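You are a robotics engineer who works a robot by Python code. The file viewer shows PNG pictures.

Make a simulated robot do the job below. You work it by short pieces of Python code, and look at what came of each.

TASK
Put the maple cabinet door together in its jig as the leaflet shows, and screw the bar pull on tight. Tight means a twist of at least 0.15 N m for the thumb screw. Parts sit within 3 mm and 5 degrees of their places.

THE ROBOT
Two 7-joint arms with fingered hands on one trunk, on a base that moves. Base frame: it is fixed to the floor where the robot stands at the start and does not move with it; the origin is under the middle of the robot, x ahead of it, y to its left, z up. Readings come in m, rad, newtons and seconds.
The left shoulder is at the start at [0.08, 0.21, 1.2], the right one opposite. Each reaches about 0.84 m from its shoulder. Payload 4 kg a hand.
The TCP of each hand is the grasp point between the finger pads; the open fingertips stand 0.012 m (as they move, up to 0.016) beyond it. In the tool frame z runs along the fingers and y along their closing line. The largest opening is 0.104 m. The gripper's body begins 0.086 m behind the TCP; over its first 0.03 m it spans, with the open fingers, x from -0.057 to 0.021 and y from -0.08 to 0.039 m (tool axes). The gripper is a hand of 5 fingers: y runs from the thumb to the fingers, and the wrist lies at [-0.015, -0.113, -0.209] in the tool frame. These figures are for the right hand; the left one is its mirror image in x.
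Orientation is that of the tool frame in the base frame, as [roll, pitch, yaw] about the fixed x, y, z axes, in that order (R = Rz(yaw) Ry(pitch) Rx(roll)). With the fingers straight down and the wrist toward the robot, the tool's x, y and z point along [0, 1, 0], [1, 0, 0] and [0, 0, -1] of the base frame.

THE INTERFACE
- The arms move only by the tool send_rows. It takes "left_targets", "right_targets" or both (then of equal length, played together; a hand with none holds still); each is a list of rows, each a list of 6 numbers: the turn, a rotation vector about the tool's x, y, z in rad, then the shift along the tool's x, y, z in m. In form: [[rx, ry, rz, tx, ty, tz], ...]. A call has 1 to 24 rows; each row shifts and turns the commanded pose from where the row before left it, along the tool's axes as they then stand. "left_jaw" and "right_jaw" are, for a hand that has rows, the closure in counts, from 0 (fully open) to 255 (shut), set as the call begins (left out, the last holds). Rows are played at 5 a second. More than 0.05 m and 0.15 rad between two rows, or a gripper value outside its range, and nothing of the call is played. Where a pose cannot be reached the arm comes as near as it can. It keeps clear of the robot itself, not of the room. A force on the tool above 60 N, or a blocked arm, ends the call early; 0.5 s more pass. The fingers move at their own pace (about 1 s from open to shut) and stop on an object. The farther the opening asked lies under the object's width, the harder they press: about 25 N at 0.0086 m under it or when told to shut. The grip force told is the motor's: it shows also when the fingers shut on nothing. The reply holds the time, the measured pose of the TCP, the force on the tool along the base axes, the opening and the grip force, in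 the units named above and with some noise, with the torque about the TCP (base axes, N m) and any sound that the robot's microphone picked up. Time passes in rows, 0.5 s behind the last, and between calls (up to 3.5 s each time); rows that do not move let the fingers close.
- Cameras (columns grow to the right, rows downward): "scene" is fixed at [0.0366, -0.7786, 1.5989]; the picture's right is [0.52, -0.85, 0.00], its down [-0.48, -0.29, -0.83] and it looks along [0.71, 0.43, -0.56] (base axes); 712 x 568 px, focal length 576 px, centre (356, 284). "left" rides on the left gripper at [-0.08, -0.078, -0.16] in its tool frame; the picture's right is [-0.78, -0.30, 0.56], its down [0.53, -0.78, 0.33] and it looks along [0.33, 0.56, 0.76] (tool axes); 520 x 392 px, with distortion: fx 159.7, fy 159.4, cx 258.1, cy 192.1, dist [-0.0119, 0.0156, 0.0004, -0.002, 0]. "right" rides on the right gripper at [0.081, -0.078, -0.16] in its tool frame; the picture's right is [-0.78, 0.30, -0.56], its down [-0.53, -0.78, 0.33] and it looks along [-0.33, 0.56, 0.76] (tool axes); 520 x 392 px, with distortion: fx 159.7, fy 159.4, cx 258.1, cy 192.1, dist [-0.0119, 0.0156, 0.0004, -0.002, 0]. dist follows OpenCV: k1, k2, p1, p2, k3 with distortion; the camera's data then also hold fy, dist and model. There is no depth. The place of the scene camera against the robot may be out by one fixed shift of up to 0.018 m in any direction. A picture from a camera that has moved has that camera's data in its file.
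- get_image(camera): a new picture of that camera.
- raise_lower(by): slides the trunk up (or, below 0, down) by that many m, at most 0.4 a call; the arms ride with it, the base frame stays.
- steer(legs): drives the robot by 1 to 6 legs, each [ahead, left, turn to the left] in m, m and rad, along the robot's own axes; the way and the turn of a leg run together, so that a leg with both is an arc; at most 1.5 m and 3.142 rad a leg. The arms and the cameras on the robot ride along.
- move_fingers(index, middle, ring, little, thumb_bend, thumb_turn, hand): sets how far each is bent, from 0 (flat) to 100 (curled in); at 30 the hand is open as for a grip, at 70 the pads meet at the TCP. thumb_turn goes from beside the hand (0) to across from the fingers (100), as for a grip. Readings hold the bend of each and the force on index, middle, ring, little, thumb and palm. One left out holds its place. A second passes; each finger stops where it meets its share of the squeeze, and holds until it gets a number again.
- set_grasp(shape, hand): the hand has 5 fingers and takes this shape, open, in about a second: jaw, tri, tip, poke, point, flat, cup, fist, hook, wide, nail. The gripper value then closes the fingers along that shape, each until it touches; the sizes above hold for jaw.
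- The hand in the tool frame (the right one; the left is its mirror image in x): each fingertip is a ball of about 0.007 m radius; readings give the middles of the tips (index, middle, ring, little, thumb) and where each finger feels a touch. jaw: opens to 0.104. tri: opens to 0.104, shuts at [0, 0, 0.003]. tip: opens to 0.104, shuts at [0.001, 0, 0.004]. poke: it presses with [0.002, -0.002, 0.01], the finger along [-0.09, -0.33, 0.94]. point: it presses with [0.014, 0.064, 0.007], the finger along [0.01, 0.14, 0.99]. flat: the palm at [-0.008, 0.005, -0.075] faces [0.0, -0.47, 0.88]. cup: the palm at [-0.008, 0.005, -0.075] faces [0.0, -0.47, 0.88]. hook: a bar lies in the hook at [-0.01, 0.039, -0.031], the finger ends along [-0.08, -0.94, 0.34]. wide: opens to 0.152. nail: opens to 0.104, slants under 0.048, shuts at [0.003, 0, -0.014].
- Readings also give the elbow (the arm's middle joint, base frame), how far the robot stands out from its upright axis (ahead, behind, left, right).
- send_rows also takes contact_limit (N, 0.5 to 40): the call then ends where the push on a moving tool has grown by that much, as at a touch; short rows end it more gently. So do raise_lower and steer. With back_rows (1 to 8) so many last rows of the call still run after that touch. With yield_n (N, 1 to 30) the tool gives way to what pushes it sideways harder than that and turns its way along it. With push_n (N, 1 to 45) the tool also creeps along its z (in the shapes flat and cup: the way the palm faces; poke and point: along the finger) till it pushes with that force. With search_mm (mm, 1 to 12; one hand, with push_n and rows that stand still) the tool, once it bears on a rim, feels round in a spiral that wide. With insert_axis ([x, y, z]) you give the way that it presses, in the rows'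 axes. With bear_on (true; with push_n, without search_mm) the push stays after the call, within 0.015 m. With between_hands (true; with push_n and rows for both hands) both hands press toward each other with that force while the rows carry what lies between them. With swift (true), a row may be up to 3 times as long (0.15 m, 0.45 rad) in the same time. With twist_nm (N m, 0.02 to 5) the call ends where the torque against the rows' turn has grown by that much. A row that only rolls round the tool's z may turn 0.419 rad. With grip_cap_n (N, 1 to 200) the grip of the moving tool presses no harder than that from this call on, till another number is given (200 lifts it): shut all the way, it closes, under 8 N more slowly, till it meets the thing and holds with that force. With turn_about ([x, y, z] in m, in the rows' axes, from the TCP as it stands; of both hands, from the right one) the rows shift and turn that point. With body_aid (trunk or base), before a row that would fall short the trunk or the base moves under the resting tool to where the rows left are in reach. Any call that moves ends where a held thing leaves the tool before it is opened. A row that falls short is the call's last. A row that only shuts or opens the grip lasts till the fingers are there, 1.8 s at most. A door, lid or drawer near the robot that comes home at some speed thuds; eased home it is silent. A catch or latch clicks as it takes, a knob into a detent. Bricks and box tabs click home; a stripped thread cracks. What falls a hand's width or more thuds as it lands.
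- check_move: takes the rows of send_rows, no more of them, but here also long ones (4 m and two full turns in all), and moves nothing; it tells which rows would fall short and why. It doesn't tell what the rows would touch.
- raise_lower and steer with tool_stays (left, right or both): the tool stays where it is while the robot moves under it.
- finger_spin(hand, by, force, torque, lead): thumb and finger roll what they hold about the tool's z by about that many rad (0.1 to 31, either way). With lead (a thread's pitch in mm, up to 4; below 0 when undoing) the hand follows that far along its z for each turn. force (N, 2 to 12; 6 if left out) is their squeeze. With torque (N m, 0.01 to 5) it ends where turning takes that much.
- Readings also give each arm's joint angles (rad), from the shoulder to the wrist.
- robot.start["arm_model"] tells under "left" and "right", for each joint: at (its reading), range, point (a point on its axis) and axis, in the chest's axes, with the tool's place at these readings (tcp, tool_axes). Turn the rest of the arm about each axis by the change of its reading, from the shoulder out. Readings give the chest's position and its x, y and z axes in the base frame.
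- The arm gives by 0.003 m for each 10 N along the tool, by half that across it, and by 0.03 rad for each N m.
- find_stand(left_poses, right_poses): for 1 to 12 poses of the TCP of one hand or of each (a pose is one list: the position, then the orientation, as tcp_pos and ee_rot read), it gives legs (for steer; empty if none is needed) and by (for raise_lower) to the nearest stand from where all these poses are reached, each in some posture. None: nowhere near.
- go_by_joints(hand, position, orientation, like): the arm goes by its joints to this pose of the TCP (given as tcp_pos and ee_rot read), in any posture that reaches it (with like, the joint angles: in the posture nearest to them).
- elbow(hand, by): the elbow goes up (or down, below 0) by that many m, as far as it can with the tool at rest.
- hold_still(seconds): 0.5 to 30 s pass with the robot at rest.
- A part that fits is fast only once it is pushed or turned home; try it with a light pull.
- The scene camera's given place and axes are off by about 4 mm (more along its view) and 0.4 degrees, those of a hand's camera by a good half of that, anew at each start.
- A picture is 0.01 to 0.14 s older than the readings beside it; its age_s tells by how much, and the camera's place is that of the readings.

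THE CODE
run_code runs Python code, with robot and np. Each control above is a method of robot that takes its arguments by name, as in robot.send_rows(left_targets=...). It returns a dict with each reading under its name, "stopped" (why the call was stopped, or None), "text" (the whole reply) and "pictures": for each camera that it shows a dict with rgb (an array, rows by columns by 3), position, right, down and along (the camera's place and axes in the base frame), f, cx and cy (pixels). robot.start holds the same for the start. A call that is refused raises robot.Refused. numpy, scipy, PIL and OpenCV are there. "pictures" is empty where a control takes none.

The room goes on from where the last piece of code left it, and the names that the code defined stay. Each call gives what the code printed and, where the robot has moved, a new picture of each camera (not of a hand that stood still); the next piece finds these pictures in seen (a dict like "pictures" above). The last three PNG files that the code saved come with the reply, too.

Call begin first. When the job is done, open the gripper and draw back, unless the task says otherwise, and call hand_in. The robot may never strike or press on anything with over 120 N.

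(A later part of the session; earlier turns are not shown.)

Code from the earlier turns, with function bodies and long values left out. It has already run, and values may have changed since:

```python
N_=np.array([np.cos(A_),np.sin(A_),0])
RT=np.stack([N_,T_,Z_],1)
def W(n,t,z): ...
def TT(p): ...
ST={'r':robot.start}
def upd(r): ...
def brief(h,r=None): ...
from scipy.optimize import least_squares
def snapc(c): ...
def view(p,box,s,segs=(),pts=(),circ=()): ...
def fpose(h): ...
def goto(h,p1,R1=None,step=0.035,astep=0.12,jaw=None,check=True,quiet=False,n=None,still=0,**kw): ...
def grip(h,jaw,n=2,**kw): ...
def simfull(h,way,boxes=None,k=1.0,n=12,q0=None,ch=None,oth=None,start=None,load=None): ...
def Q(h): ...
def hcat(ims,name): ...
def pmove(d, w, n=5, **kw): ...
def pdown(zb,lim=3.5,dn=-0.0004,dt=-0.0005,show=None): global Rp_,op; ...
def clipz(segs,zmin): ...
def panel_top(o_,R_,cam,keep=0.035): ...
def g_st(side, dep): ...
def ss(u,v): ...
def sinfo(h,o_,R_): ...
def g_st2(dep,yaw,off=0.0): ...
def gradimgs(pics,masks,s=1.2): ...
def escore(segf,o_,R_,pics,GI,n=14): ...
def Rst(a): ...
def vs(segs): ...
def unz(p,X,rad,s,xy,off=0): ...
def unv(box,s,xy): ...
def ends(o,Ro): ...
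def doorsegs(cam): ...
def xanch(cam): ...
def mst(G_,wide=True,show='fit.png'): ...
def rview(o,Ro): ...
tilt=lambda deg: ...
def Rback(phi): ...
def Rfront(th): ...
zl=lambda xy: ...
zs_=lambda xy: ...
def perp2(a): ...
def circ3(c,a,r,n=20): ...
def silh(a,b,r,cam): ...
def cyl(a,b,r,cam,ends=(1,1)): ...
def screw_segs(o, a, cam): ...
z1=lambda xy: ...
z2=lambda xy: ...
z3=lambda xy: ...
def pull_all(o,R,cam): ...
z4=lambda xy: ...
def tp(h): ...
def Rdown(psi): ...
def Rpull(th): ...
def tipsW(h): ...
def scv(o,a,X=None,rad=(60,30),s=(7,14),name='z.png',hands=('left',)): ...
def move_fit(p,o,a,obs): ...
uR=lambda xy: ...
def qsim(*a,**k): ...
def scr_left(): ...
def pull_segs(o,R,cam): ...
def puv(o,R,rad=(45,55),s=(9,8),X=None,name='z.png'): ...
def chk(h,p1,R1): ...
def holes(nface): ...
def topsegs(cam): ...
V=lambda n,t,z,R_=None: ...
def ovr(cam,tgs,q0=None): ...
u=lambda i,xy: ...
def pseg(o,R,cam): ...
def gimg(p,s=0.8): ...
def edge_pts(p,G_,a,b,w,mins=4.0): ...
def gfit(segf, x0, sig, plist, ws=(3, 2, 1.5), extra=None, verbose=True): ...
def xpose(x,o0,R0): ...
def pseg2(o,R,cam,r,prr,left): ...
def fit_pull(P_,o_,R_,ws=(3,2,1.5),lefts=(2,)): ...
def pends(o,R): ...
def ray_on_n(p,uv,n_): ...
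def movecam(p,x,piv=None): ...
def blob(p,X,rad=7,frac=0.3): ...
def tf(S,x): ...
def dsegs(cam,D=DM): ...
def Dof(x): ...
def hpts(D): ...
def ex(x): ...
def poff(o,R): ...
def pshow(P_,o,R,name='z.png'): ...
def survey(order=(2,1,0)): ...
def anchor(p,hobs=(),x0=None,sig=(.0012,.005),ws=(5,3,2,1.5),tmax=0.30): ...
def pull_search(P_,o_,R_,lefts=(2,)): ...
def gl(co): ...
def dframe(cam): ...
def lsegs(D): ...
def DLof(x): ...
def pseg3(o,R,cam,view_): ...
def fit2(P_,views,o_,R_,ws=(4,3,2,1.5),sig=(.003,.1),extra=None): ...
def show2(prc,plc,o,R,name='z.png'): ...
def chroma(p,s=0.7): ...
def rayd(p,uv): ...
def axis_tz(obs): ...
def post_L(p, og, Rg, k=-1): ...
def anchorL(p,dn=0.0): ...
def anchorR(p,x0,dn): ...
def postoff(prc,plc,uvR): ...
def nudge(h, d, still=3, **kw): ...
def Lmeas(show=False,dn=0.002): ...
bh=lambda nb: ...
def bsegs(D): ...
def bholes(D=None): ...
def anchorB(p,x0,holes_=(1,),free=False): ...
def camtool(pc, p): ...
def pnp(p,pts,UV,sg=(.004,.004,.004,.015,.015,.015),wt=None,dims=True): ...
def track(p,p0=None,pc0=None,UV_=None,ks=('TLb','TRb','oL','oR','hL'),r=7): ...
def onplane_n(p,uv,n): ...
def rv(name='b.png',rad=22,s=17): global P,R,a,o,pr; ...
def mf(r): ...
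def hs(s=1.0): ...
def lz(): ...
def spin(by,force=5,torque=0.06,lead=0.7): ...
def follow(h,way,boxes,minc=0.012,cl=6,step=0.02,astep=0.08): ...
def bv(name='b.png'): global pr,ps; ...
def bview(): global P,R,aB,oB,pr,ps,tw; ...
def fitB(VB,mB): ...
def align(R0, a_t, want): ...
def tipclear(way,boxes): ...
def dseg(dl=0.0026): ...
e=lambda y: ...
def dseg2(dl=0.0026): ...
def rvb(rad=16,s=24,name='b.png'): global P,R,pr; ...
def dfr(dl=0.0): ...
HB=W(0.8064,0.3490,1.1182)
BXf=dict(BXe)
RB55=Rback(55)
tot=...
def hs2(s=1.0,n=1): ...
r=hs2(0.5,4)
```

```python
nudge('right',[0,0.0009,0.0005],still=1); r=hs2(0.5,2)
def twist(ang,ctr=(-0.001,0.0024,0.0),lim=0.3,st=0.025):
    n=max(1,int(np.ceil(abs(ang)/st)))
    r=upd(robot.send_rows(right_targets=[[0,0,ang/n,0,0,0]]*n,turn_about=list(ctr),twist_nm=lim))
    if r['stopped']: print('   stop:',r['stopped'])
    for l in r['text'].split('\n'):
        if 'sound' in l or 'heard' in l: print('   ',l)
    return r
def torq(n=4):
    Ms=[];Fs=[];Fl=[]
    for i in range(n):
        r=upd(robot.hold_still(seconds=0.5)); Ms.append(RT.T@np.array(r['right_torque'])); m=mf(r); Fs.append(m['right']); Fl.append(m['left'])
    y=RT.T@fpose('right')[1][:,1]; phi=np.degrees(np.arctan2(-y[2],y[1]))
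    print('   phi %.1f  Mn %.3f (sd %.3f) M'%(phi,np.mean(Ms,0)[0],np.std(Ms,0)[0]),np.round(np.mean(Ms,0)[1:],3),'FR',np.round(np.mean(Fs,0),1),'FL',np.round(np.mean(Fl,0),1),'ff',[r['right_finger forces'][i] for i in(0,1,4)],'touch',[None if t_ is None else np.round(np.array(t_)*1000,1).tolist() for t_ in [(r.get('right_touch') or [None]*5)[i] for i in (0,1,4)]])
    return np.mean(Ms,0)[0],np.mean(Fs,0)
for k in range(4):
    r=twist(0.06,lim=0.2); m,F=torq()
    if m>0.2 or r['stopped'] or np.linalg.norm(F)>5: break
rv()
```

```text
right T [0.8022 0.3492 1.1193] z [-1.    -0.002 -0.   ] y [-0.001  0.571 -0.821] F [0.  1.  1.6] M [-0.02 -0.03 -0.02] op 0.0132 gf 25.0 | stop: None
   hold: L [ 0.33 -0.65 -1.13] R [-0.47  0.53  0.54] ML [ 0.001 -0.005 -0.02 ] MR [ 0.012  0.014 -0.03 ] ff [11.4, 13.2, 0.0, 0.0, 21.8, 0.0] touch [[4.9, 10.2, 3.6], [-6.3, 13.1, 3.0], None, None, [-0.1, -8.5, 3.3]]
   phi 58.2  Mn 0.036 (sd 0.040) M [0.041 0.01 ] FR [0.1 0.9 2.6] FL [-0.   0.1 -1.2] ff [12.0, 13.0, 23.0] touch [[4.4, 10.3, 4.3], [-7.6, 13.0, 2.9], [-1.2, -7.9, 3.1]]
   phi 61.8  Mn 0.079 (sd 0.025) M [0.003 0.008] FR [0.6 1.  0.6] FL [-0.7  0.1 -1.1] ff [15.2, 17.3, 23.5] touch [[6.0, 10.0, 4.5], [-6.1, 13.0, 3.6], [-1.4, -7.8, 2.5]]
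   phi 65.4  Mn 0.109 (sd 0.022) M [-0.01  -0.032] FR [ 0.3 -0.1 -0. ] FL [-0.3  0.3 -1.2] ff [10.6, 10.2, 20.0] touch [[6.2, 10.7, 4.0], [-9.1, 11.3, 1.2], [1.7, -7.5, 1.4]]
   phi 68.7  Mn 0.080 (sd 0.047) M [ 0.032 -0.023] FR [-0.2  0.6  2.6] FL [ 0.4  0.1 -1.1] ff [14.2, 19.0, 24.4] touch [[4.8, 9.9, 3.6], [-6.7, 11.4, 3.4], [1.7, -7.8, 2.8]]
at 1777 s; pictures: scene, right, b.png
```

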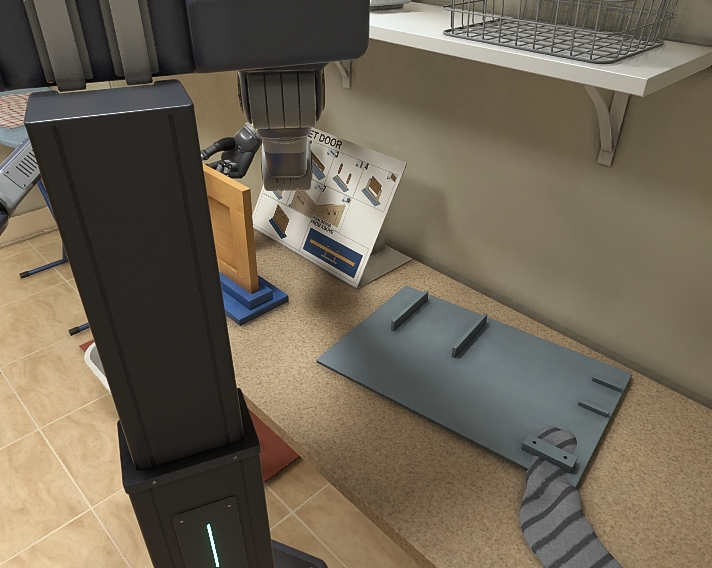

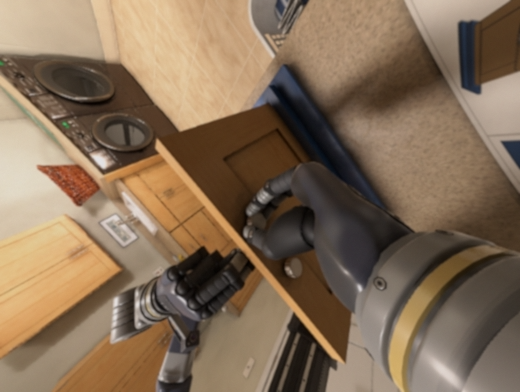

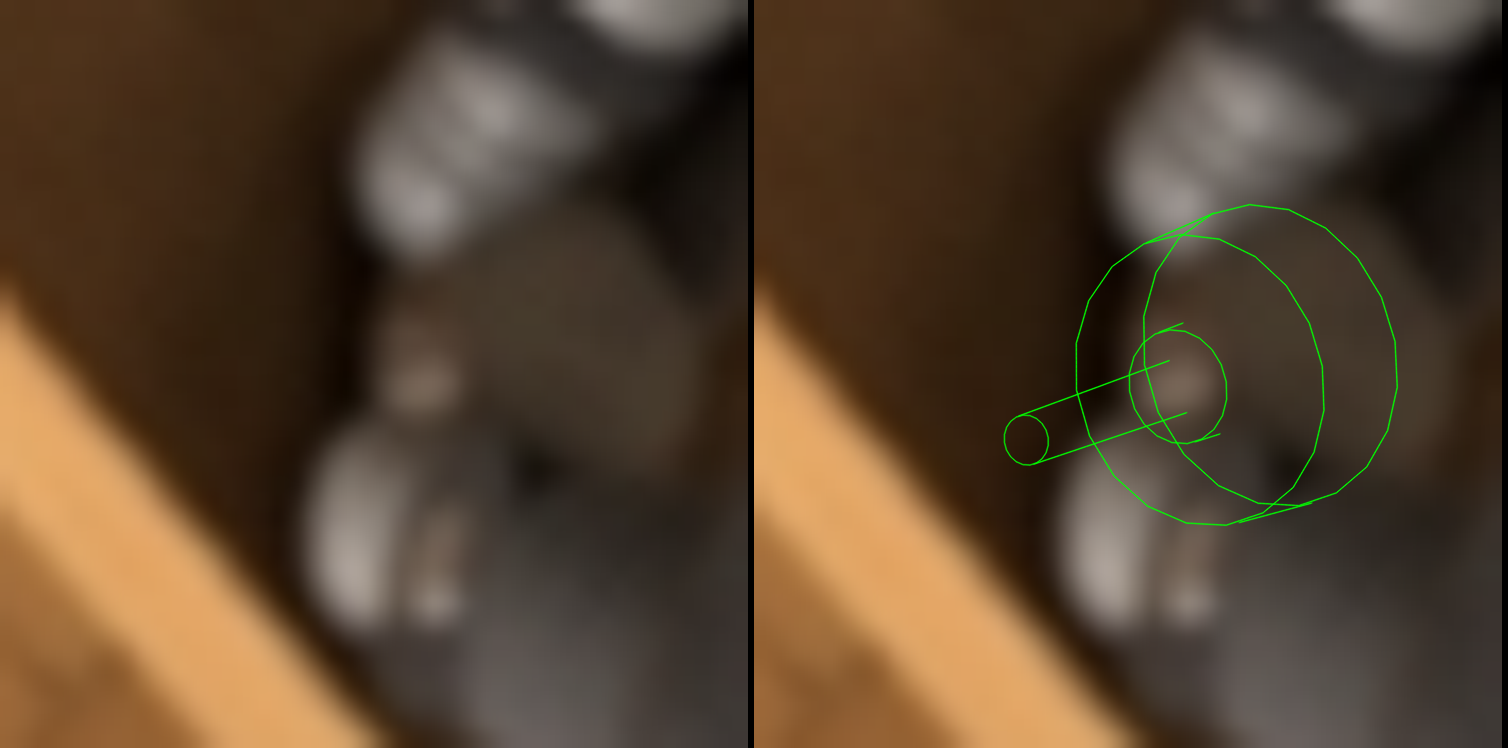

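```python
P,R=fpose('right')
out=simfull('right',[(P,Rback(a_)) for a_ in (80,95,110,125)],boxes=BXf)
print([l for l in ST['r']['text'].split('\n') if 'allow' in l])
for k in range(3):
    r=twist(0.12,lim=0.15,st=0.03); m,F=torq(3)
    if m>0.2 or r['stopped'] or np.linalg.norm(F)>5: break
rv()
```

```text
sim [ 0.26  1.   -0.    0.52  0.86 -1.94  1.  ] clear (0.047, 'brL3') other 0.006 err 0.0001 jm 0.07
  sim [ 0.24  1.16 -0.05  0.24  0.81 -1.97  1.11] clear (0.045, 'brL3') other 0.004 err 0.0002 jm 0.04
  sim [ 0.21  1.28 -0.09  0.03  0.77 -2.    1.25] clear (0.047, 'brL3') other 0.001 err 0.0131 jm 0.00
  sim [ 0.19  1.28 -0.35  0.03  1.   -2.01  1.47] clear (0.055, 'brL3') other -0.001 err 0.0503 jm 0.00
[]
   phi 75.6  Mn 0.035 (sd 0.033) M [-0.029 -0.03 ] FR [0.9 2.3 2.1] FL [-0.9 -0.8 -0.8] ff [13.1, 15.7, 22.4] touch [[4.6, 9.4, 3.9], [-7.1, 12.6, 3.1], [-1.1, -8.4, 3.0]]
   phi 82.3  Mn 0.116 (sd 0.023) M [-0.021 -0.017] FR [1.  3.6 0.9] FL [-1.  -1.8 -0.4] ff [11.3, 14.6, 19.5] touch [[4.5, 8.7, 3.4], [-9.0, 12.9, 2.6], [0.5, -6.4, 2.0]]
   phi 89.2  Mn 0.141 (sd 0.009) M [-0.038  0.02 ] FR [0.7 5.6 0.8] FL [-0.7 -3.4 -0.5] ff [12.4, 16.5, 21.9] touch [[4.1, 8.3, 2.7], [-9.0, 12.6, 2.8], [-1.2, -6.7, 2.9]]
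at 1785 s; pictures: scene, right, b.png
```

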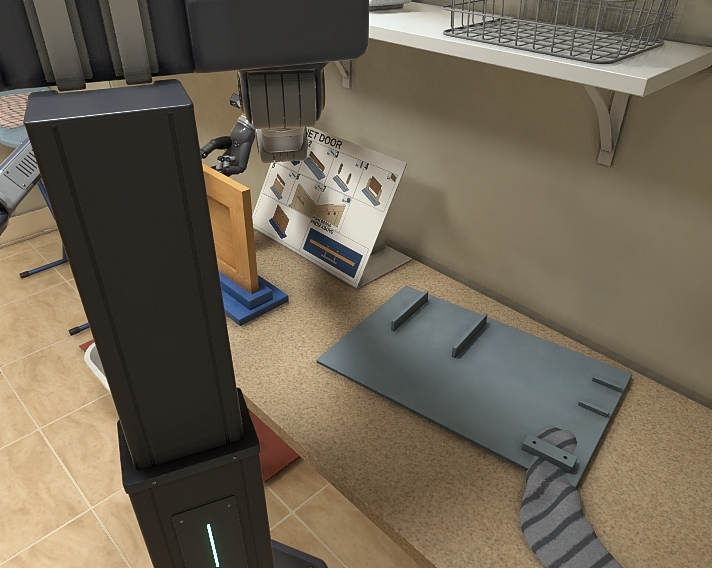

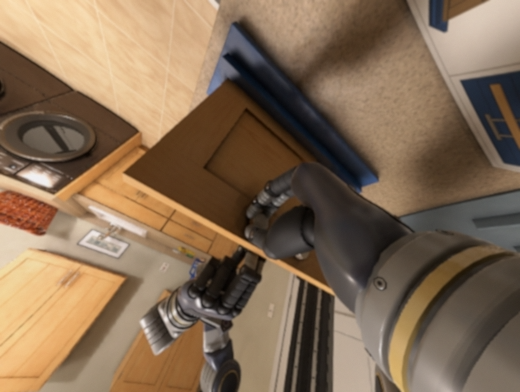

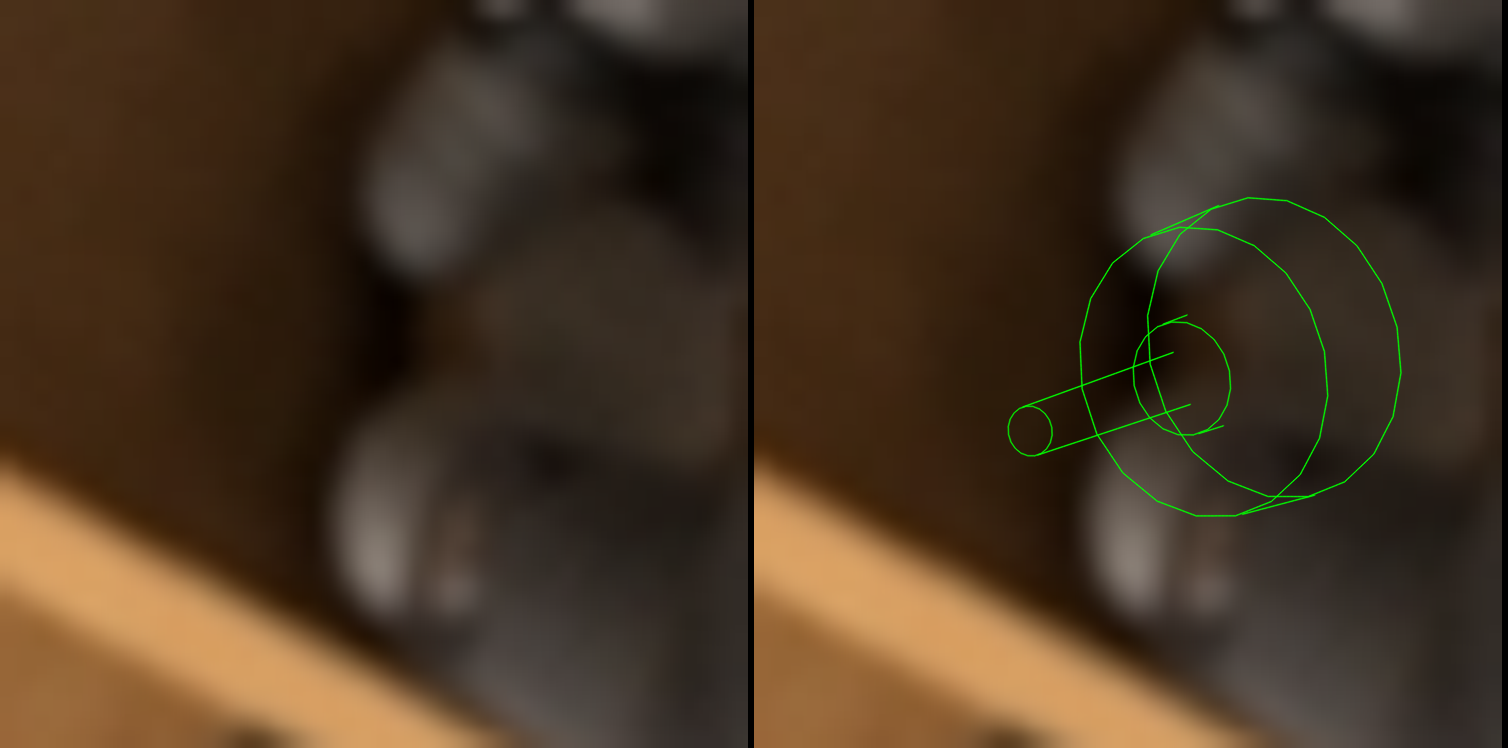

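```python
r=grip('right',160,4); r=hs2(0.5,1)
HB2=W(0.8023,0.3497,1.1184)
def headpose(H,phi,c=(-0.0005,0.002)):
    R_=Rback(phi); return H-R_@np.array([c[0],c[1],0]),R_
P,R=fpose('right'); print(TT(P+R@np.array([-0.002,0.0028,0])))
rv(name='a.png')
w_=[headpose(HB2+N_*0.001,a_) for a_ in (70,50,30,15)]
print(qsim('right',w_,boxes=BXf)[1])
for p_,R_w in w_:
    r=goto('right',p_,R_w,step=0.003,astep=0.08,contact_limit=3,quiet=True)
    if r['stopped']: print(r['stopped']); break
r=hs2(0.5,1); brief('right'); print(Q('right')); rv()
```

```text
right T [0.8033 0.3534 1.1195] z [-1.    -0.     0.002] y [-0.002  0.012 -1.   ] F [-0.7 -0.1  0.8] M [-0.03  0.07  0.  ] op 0.0396 gf 0.0 | stop: None
  > left_mean force (n t z) [-0.19 -0.13 -1.08]
  > right_mean force (n t z) [0.37 0.92 0.13]
  fingers [0.0, 0.1, 0.1, 0.0, 0.0, 0.1] bend [56.0, 55.0, 95.0, 97.0, 56.0, 100.0] tips [[7.9, 26.4, 3.9], [-9.2, 27.5, 3.9], [-25.1, -7.0, -55.7], [-36.5, -8.1, -62.1], [-0.2, -28.2, 2.7]]
   hold: L [-0.33  0.58 -0.89] R [ 0.1  -0.07 -0.24] ML [-0.034 -0.03   0.03 ] MR [ 0.005 -0.019 -0.04 ] ff [0.0, 0.0, 0.0, 0.0, 0.1, 0.0] touch []
[0.8036 0.3509 1.1168]
[[ 0.045   0.0052  0.0001  0.0574]
 [ 0.053   0.0046  0.0001  0.1114]
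 [ 0.048  -0.0069  0.0001  0.2041]
 [ 0.035  -0.007   0.0001  0.2768]]
   hold: L [ 0.17  0.23 -0.74] R [ 0.07 -0.1   0.11] ML [ 0.01   0.003 -0.01 ] MR [ 0.005 -0.019  0.02 ] ff [0.0, 0.1, 0.0, 0.0, 0.0, 0.0] touch []
right T [0.8026 0.3491 1.12  ] z [-1.    -0.001  0.006] y [-0.003  0.966 -0.259] F [-0.8 -0.  -0.2] M [ 0.01 -0.02  0.02] op 0.0396 gf 0.0 | stop: None
[ 0.264  0.717  0.241  0.714  1.234 -1.709  0.035]
at 1795 s; pictures: scene, right, a.png, b.png
```

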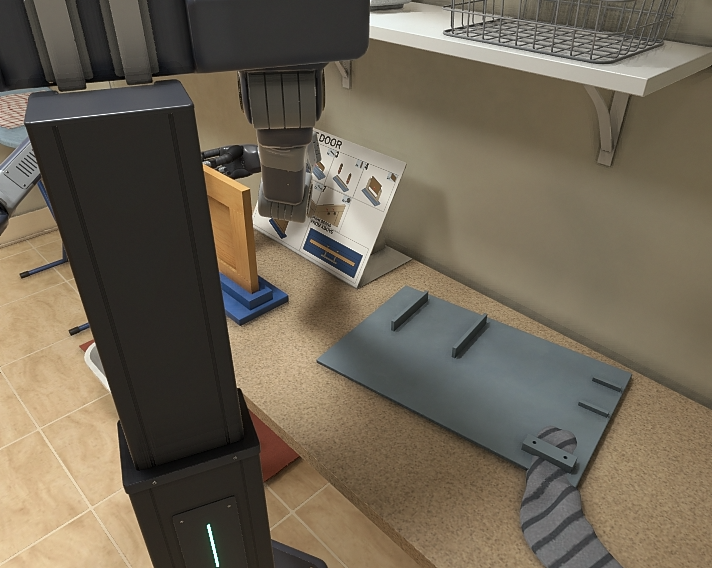

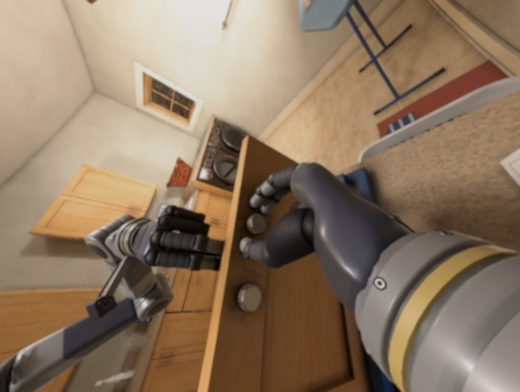

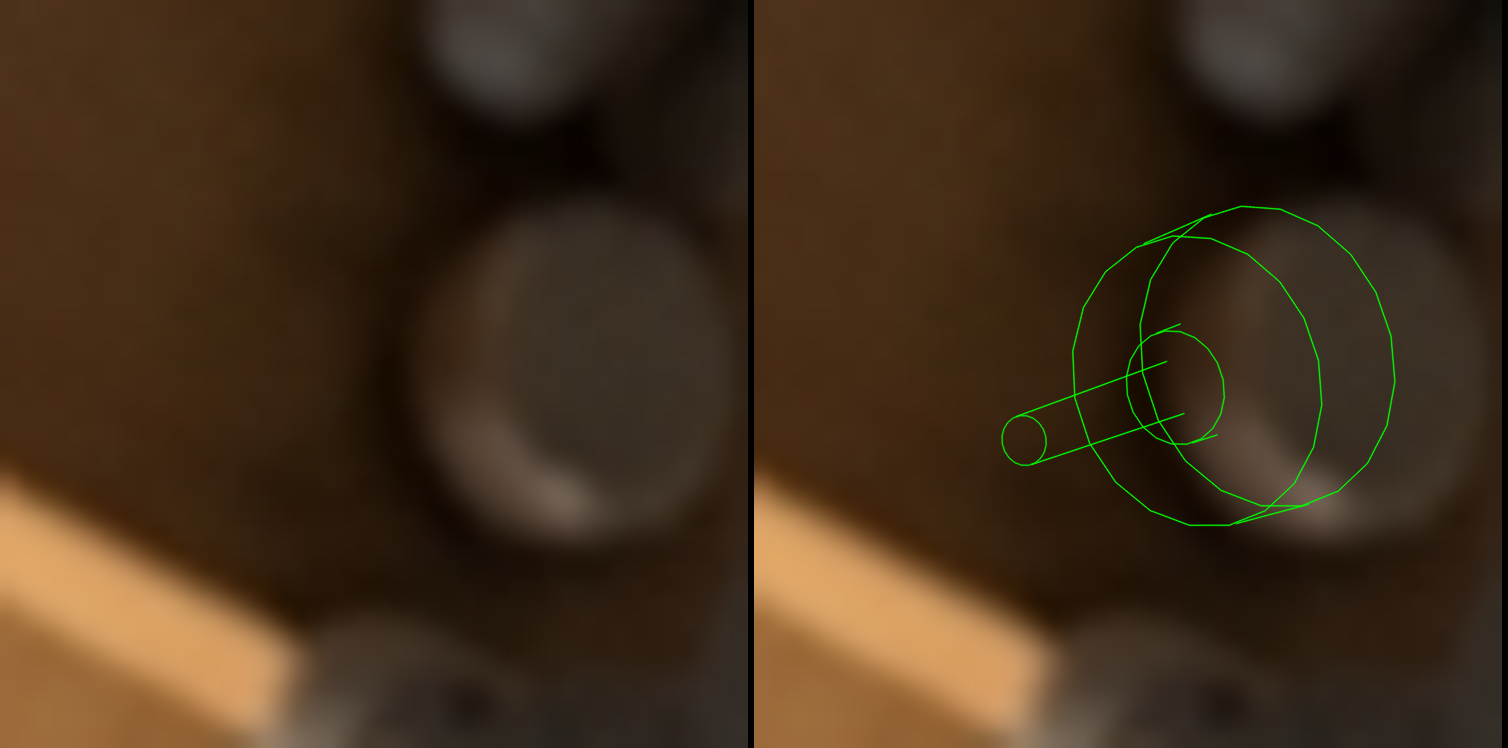

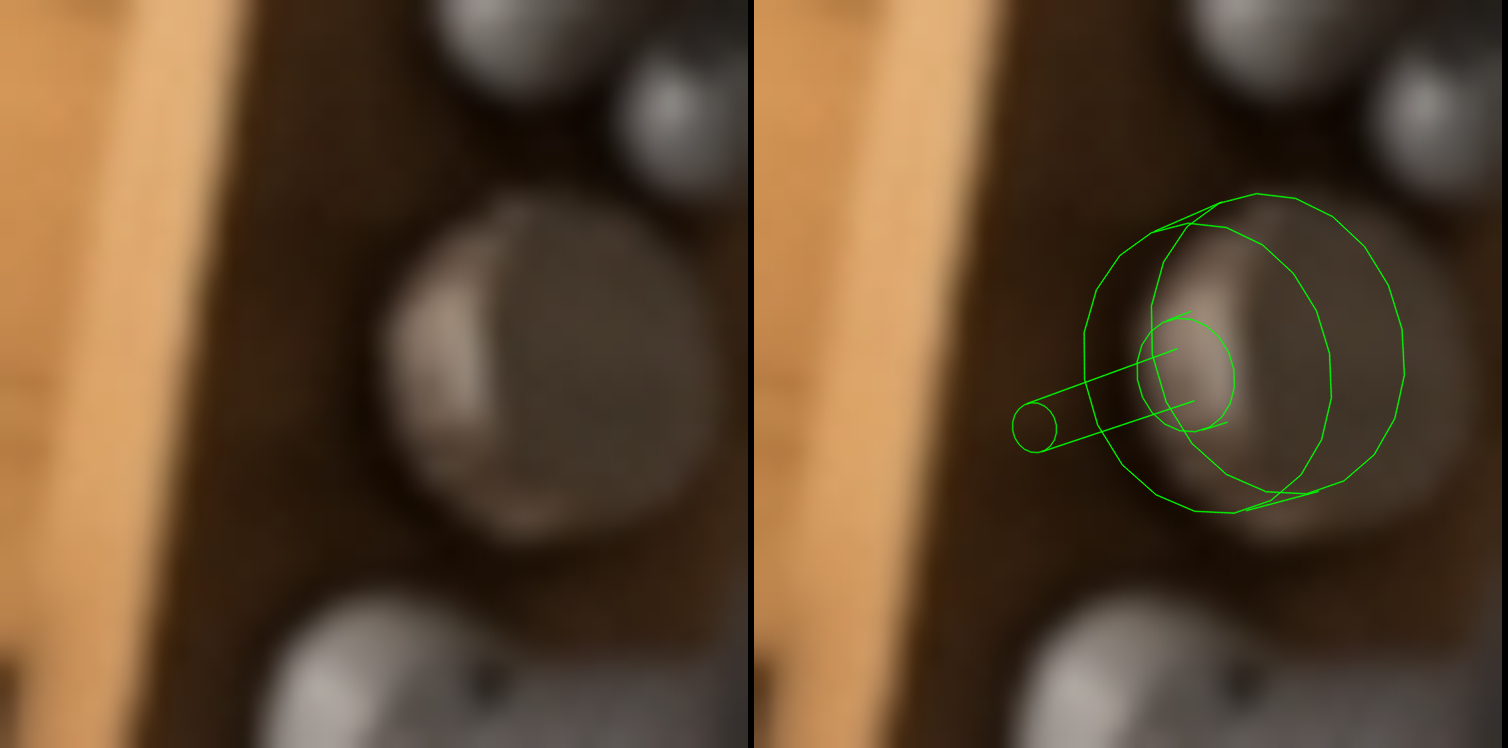

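```python
nudge('right',[0.0005,-0.002,-0.001],still=2)
r=grip('right',255,5,grip_cap_n=12); m,F=torq(2)
r=grip('right',255,4,grip_cap_n=26); m,F=torq(3)
rv(name='a.png')
```

```text
right T [0.8032 0.3469 1.1198] z [-1.    -0.001  0.006] y [-0.003  0.966 -0.259] F [ 0.4  0.2 -0.2] M [-0.    0.01 -0.03] op 0.0396 gf 0.0 | stop: None
  > left_mean force (n t z) [-0.43 -0.51 -0.99]
right T [0.8033 0.3467 1.1201] z [-1.    -0.001  0.006] y [-0.003  0.966 -0.257] F [-0.4 -1.3  0.4] M [0.01 0.01 0.01] op 0.0153 gf 10.5 | stop: None
  > left_mean force (n t z) [ 0.09 -0.09 -1.17]
  fingers [3.5, 5.0, 0.0, 0.1, 9.3, 0.0] bend [65.0, 62.0, 100.0, 100.0, 66.0, 100.0] tips [[7.5, 14.4, 2.3], [-9.6, 16.6, 3.4], [-24.9, -7.8, -62.9], [-35.8, -6.8, -67.8], [0.7, -13.1, 3.1]]
   phi 15.0  Mn 0.015 (sd 0.001) M [0.02 0.  ] FR [-0.  -1.   0.9] FL [ 0.   0.3 -1. ] ff [4.5, 7.0, 11.8] touch [[5.0, 11.0, 2.8], [-5.8, 12.9, 4.7], [0.3, -8.0, 3.5]]
right T [0.8027 0.3453 1.1191] z [-1.    -0.002  0.007] y [-0.004  0.966 -0.259] F [ 0.4 -1.1  1.9] M [ 0.05 -0.01 -0.01] op 0.0142 gf 25.1 | stop: None
  > left_mean force (n t z) [ 0.49  0.09 -1.08]
  > right_mean force (n t z) [-0.68 -1.24  0.72]
  fingers [10.8, 12.3, 0.0, 0.0, 23.5, 0.0] bend [66.0, 63.0, 100.0, 100.0, 66.0, 100.0] tips [[8.2, 14.0, 3.1], [-9.0, 17.4, 4.0], [-24.8, -4.7, -64.8], [-37.1, -5.0, -70.8], [0.4, -11.6, 3.5]]
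   phi 14.9  Mn 0.073 (sd 0.011) M [-0.001  0.013] FR [-0.9 -1.3  2.5] FL [ 0.7  0.6 -0.9] ff [10.5, 12.2, 23.5] touch [[4.5, 10.7, 3.1], [-7.4, 13.4, 2.2], [-1.4, -7.9, 2.9]]
at 1802 s; pictures: scene, right, a.png
```

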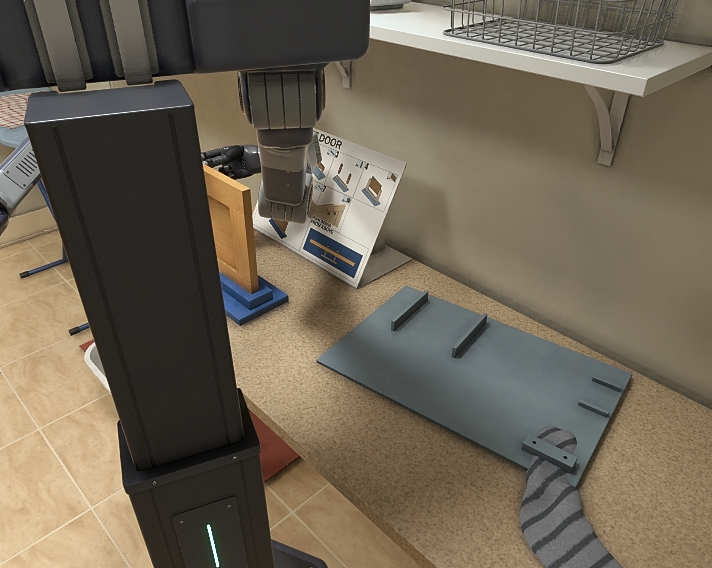

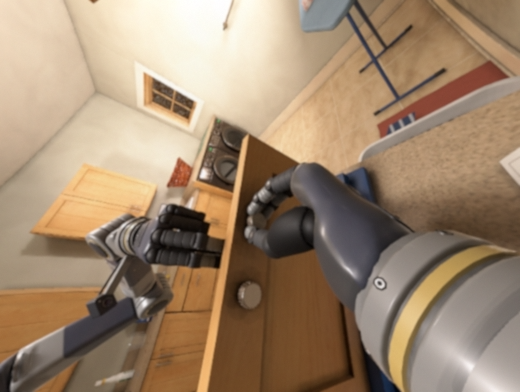

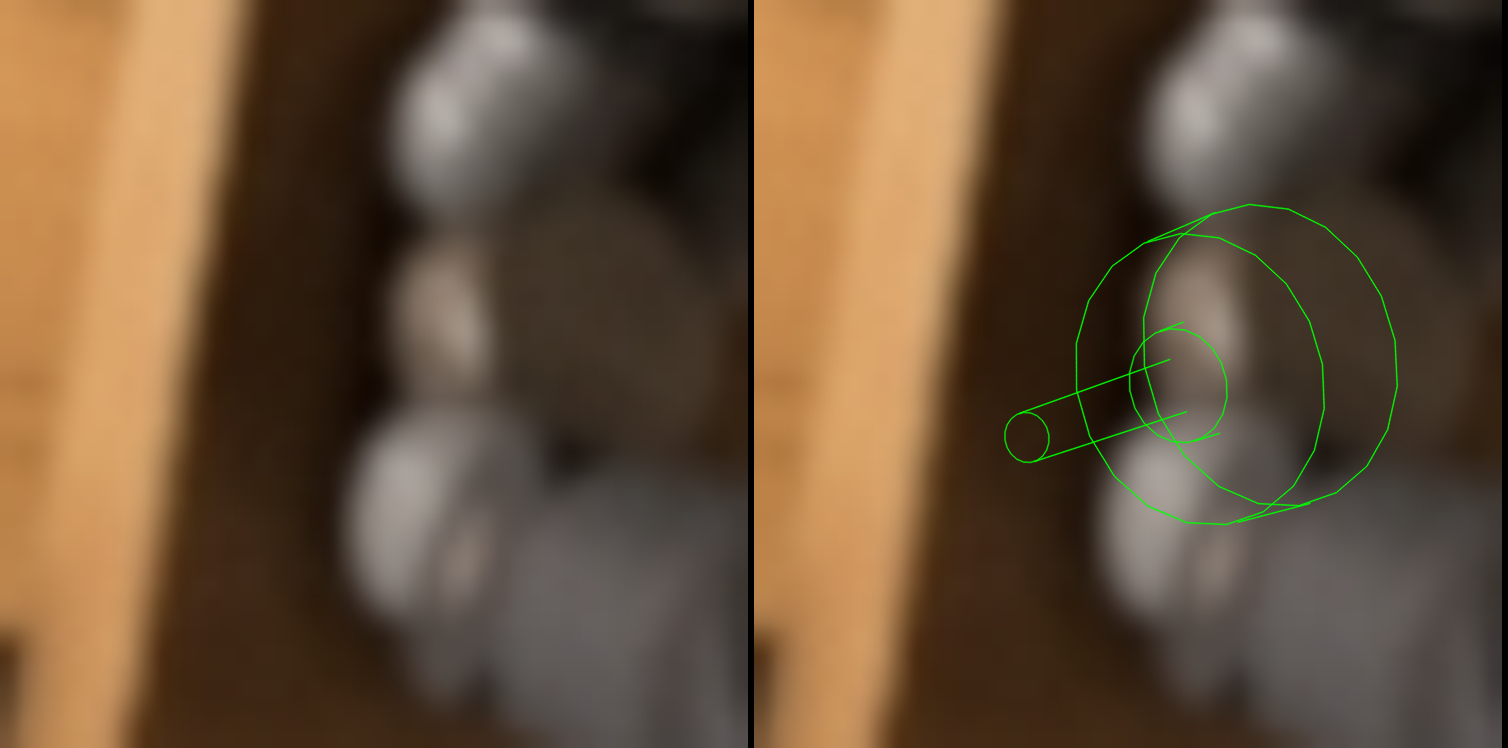

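```python
def hcentre(n=3):
    T=[]
    for i in range(n):
        r=upd(robot.hold_still(seconds=0.5)); t_=r.get('right_touch')
        if t_ and all(t_[j] is not None for j in(0,1,4)): T.append([t_[j] for j in(0,1,4)])
    if not T: return None
    T=np.mean(T,0); s=least_squares(lambda c: np.r_[np.hypot(T[:,0]-c[0],T[:,1]-c[1])-c[2],(c[2]-0.011)*1.0],[0,0.002,0.011],x_scale=0.001)
    print('   head centre mm',np.round(s.x*1000,1),'touch z',np.round(T[:,2]*1000,1),'tips z',[round(r['right_fingertips'][j][2]*1000,1) for j in(0,1,4)]); return s.x[:2]
def tnudge(v,**kw):
    return nudge('right',list(RT.T@(fpose('right')[1]@np.array(v,float))),**kw)
c=hcentre()
r=grip('right',170,4)
tnudge([c[0]-0.0003,0,-0.0013],still=2)
r=grip('right',255,5,grip_cap_n=12); c=hcentre(); m,F=torq(1)
r=grip('right',255,4,grip_cap_n=26); c=hcentre(); m,F=torq(3)
rv(name='a.png')
```

```text
head centre mm [-3.2  3.1 11.2] touch z [2.6 3.7 3.2] tips z [3.1, 4.4, 4.0]
right T [0.8031 0.3483 1.1183] z [-1.    -0.002  0.005] y [-0.004  0.965 -0.261] F [-0.   0.1  0. ] M [-0.01 -0.    0.  ] op 0.0355 gf 0.1 | stop: None
  > left_mean force (n t z) [ 0.05  0.02 -1.15]
  > right_mean force (n t z) [-0.28 -0.31  0.96]
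  fingers [0.0, 0.0, 0.0, 0.0, 0.0, 0.1] bend [57.0, 57.0, 96.0, 96.0, 56.0, 100.0] tips [[7.4, 24.2, 2.1], [-9.7, 24.0, 3.6], [-24.8, -7.8, -56.1], [-36.4, -7.7, -61.3], [-0.1, -26.7, 3.5]]
right T [0.805  0.3446 1.1149] z [-1.    -0.002  0.005] y [-0.004  0.965 -0.261] F [-0.2  0.8  1.2] M [ 0.01 -0.02 -0.01] op 0.0355 gf 0.0 | stop: None
  > left_mean force (n t z) [-0.17  0.63 -0.77]
right T [0.8047 0.345  1.1147] z [-1.    -0.     0.005] y [-0.002  0.965 -0.261] F [0.1 0.4 0.1] M [-0.01 -0.   -0.04] op 0.017 gf 9.3 | stop: None
  > left_mean force (n t z) [-0.03 -0.1  -1.22]
  > right_mean force (n t z) [0.08 0.69 0.13]
  fingers [4.4, 4.2, 0.0, 0.0, 7.2, 0.0] bend [63.0, 64.0, 100.0, 100.0, 64.0, 100.0] tips [[8.5, 15.6, 3.2], [-7.7, 14.9, 3.6], [-25.0, -6.3, -63.3], [-36.2, -7.9, -68.6], [0.2, -13.8, 3.1]]
   head centre mm [ 1.9  2.  11.2] touch z [4.2 3.9 1.7] tips z [3.2, 3.6, 3.1]
   phi 15.1  Mn -0.010 (sd 0.000) M [-0.003  0.   ] FR [0.3 1.1 0.2] FL [-0.6 -0.5  0.7] ff [4.5, 4.1, 7.3] touch [[6.9, 12.7, 4.2], [-5.1, 10.6, 3.9], [0.4, -9.8, 1.9]]
right T [0.8047 0.345  1.1146] z [-1.    -0.     0.005] y [-0.002  0.965 -0.261] F [ 0.9  0.6 -0.4] M [-0.01  0.02 -0.04] op 0.0146 gf 17.6 | stop: None
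  > left_mean force (n t z) [-0.6  -0.24  0.43]
  fingers [9.6, 7.7, 0.1, 0.0, 15.9, 0.1] bend [63.0, 66.0, 100.0, 100.0, 65.0, 100.0] tips [[8.5, 15.6, 3.2], [-8.8, 12.8, 3.1], [-25.3, -3.9, -65.4], [-37.1, -6.5, -68.9], [0.7, -13.7, 2.4]]
   head centre mm [ 2.4  2.1 10.8] touch z [4.1 4.1 2.8] tips z [3.2, 3.9, 2.6]
   phi 15.2  Mn -0.041 (sd 0.019) M [-0.014 -0.023] FR [ 0.7  1.  -0.2] FL [-1.3 -0.4  1. ] ff [8.9, 8.6, 15.1] touch [[7.3, 12.0, 4.2], [-5.3, 9.4, 4.3], [1.2, -9.5, 2.7]]
at 1814 s; pictures: scene, right, a.png
```

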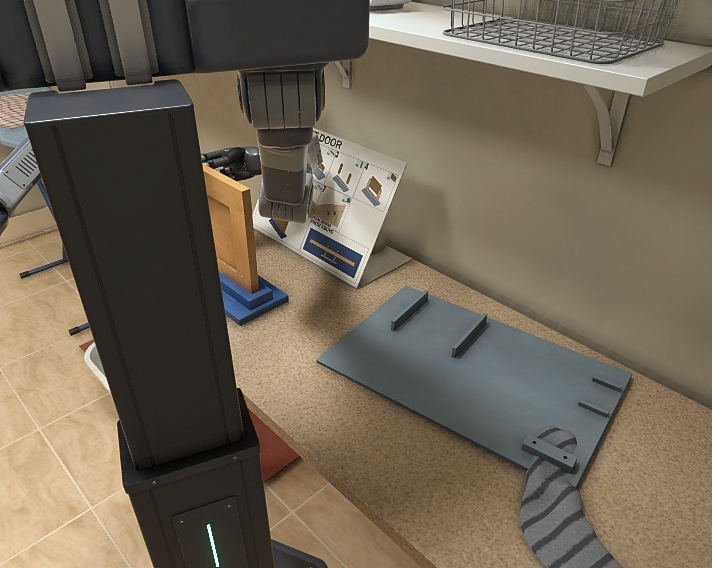

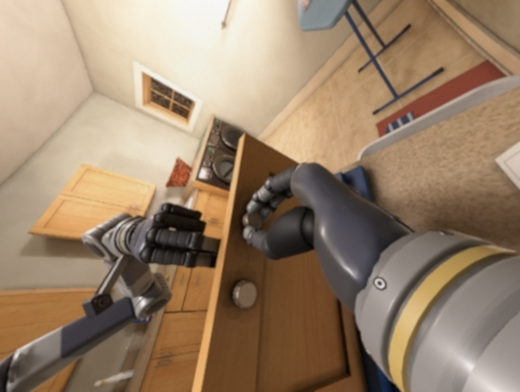

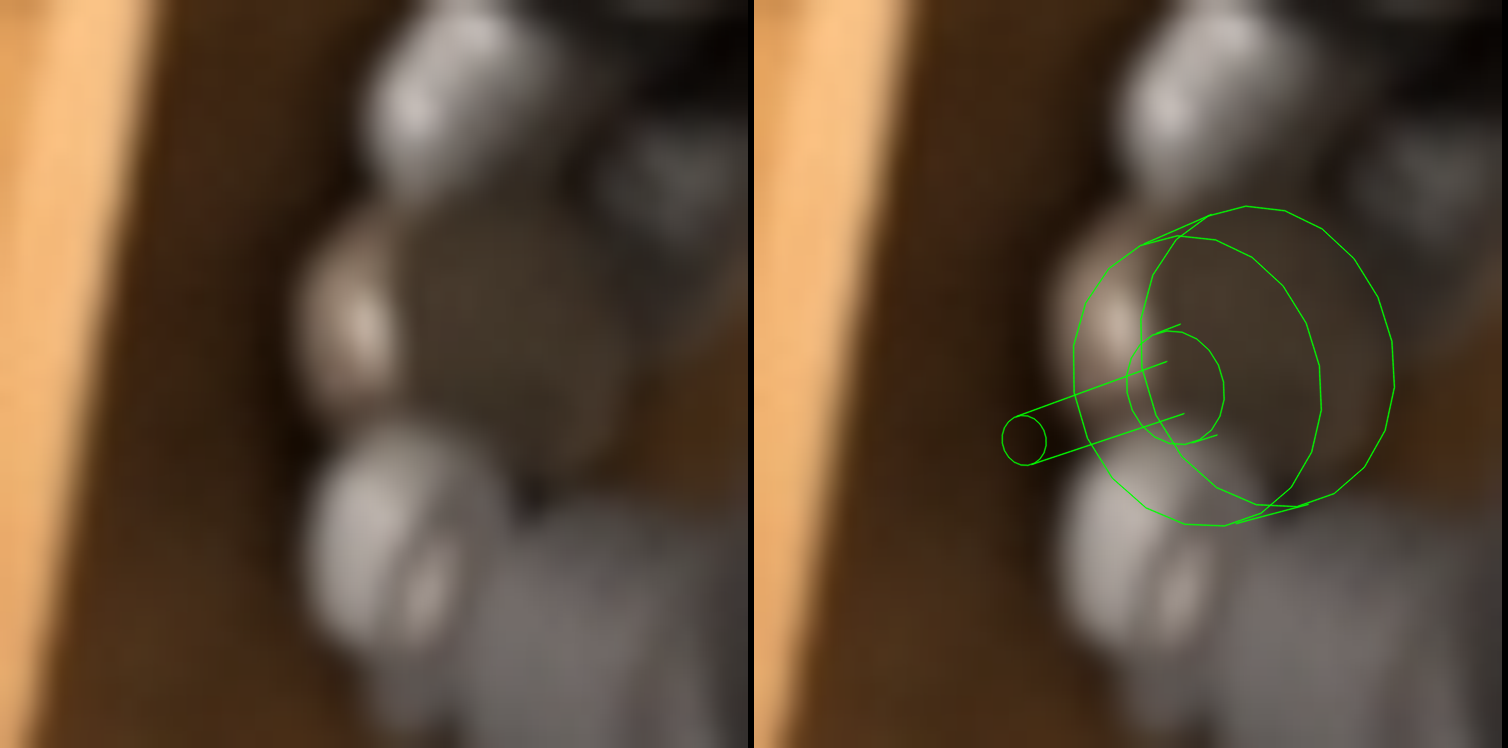

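```python
r=twist(1.0,ctr=(0.002,0.0022,0),lim=0.25,st=0.05); print(np.round(RT.T@np.array(r['right_torque']),3),np.round(RT.T@np.array(r['right_ft_force']),1))
m,F=torq(2); m,F=torq(2); c=hcentre(2); rv()
```

```text
[ 0.199 -0.009  0.01 ] [-1.3 -6.1 -2.3]
   phi 72.4  Mn 0.088 (sd 0.005) M [-0.018 -0.005] FR [-0.9 -7.4 -1.6] FL [-0.1  4.6  1.9] ff [18.3, 4.2, 22.3] touch [[6.0, 14.4, 4.1], [-3.6, 5.2, 1.7], [2.5, -7.3, 2.3]]
   phi 72.4  Mn 0.081 (sd 0.007) M [-0.051  0.02 ] FR [-0.8 -7.2 -1. ] FL [0.1 4.4 2.2] ff [18.4, 4.2, 22.2] touch [[5.3, 13.9, 3.9], [-3.6, 5.8, 1.4], [4.0, -7.0, 1.6]]
at 1825 s; pictures: scene, right, b.png
```

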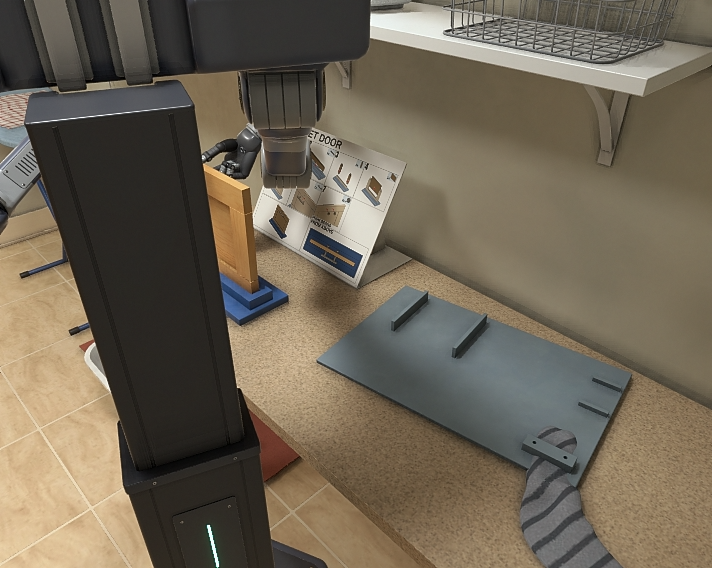

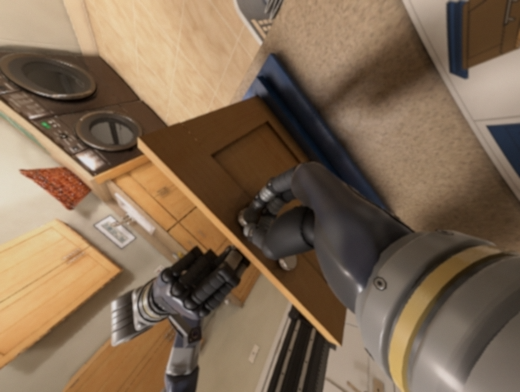

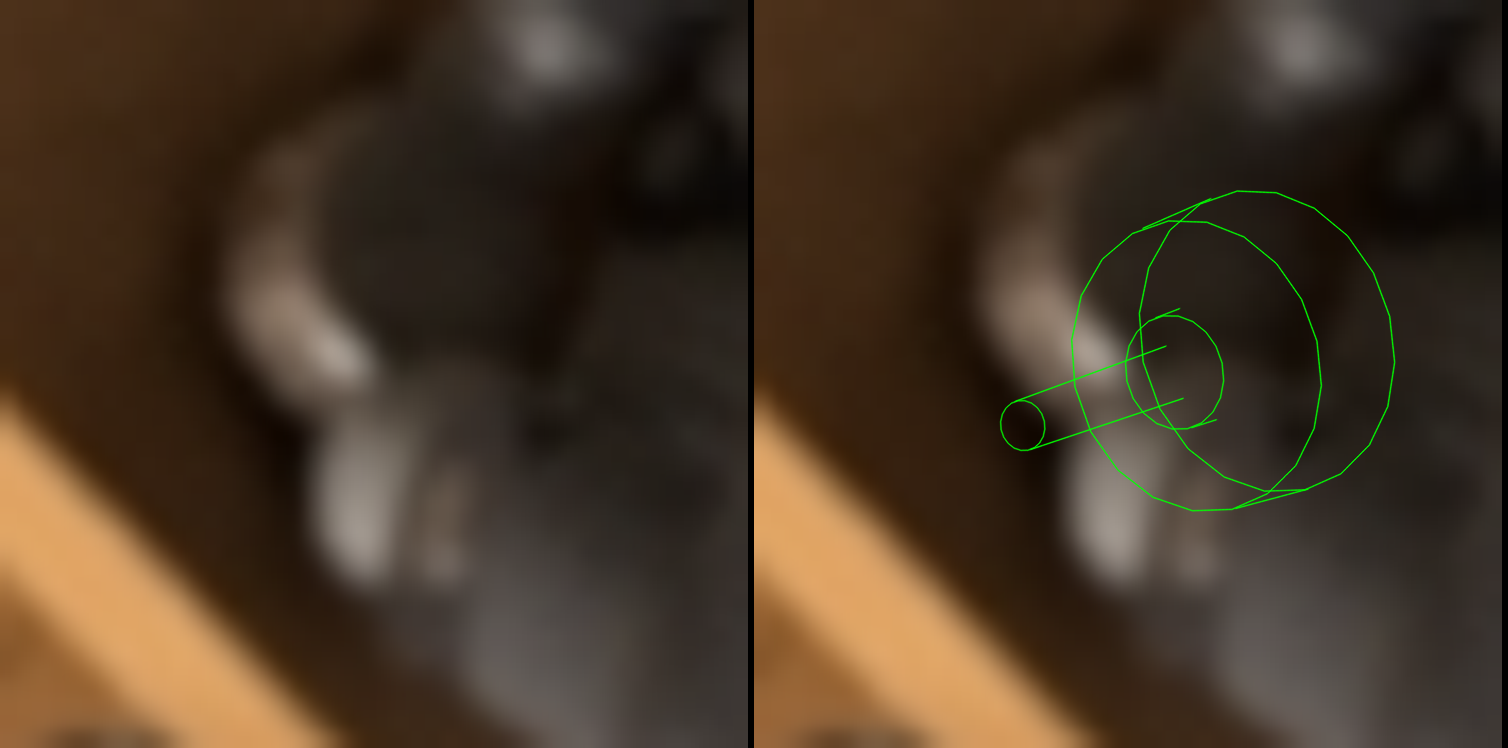

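```python
r=grip('right',150,4); r=hs2(0.5,2)
rv(name='a.png')
r=nudge('right',[0.022,0,0],still=1,step=0.004,contact_limit=3); r=hs2(0.5,2)
plc,xl_,off=Lmeas(False)
ps=snapc('scene'); hcat([view(ps,(195,140,300,330),5),view(ps,(195,140,300,330),5,segs=dfr(0.0015))],'b.png')
```

```text
right T [0.8041 0.341  1.1168] z [-1.    -0.003  0.003] y [-0.003  0.287 -0.958] F [-0.8 -0.   0. ] M [ 0.01  0.   -0.02] op 0.0427 gf 0.1 | stop: None
  > left_mean force (n t z) [-0.77  2.16  2.14]
  > right_mean force (n t z) [ 0.24 -1.26 -0.25]
  fingers [0.0, 0.0, 0.0, 0.1, 0.1, 0.0] bend [53.0, 54.0, 95.0, 96.0, 54.0, 100.0] tips [[9.6, 29.2, 4.8], [-8.0, 27.4, 4.1], [-24.9, -7.1, -54.6], [-36.4, -8.0, -61.8], [0.3, -30.1, 3.1]]
   hold: L [-1.19  1.84  4.13] R [-0.38  0.44  0.06] ML [-0.003  0.01   0.01 ] MR [-0.003  0.01   0.   ] ff [0.0, 0.0, 0.1, 0.1, 0.0, 0.0] touch []
right T [0.8276 0.3455 1.1172] z [-1.    -0.001  0.004] y [-0.004  0.305 -0.952] F [-0.2  0.4 -0.2] M [-0.01  0.04  0.01] op 0.0427 gf 0.0 | stop: None
   hold: L [-1.83  0.27  6.91] R [-0.41 -0.23 -0.06] ML [-0.001 -0.016 -0.005] MR [ 0.003 -0.01   0.025] ff [0.0, 0.0, 0.1, 0.0, 0.0, 0.0] touch []
   xL [  8.5  -1.1  -1.7  -8.9   8.5 -11.5]
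   post R across left view mm [0.8 1.1 1.3 0.9]
at 1832 s; pictures: scene, right, a.png, b.png
```

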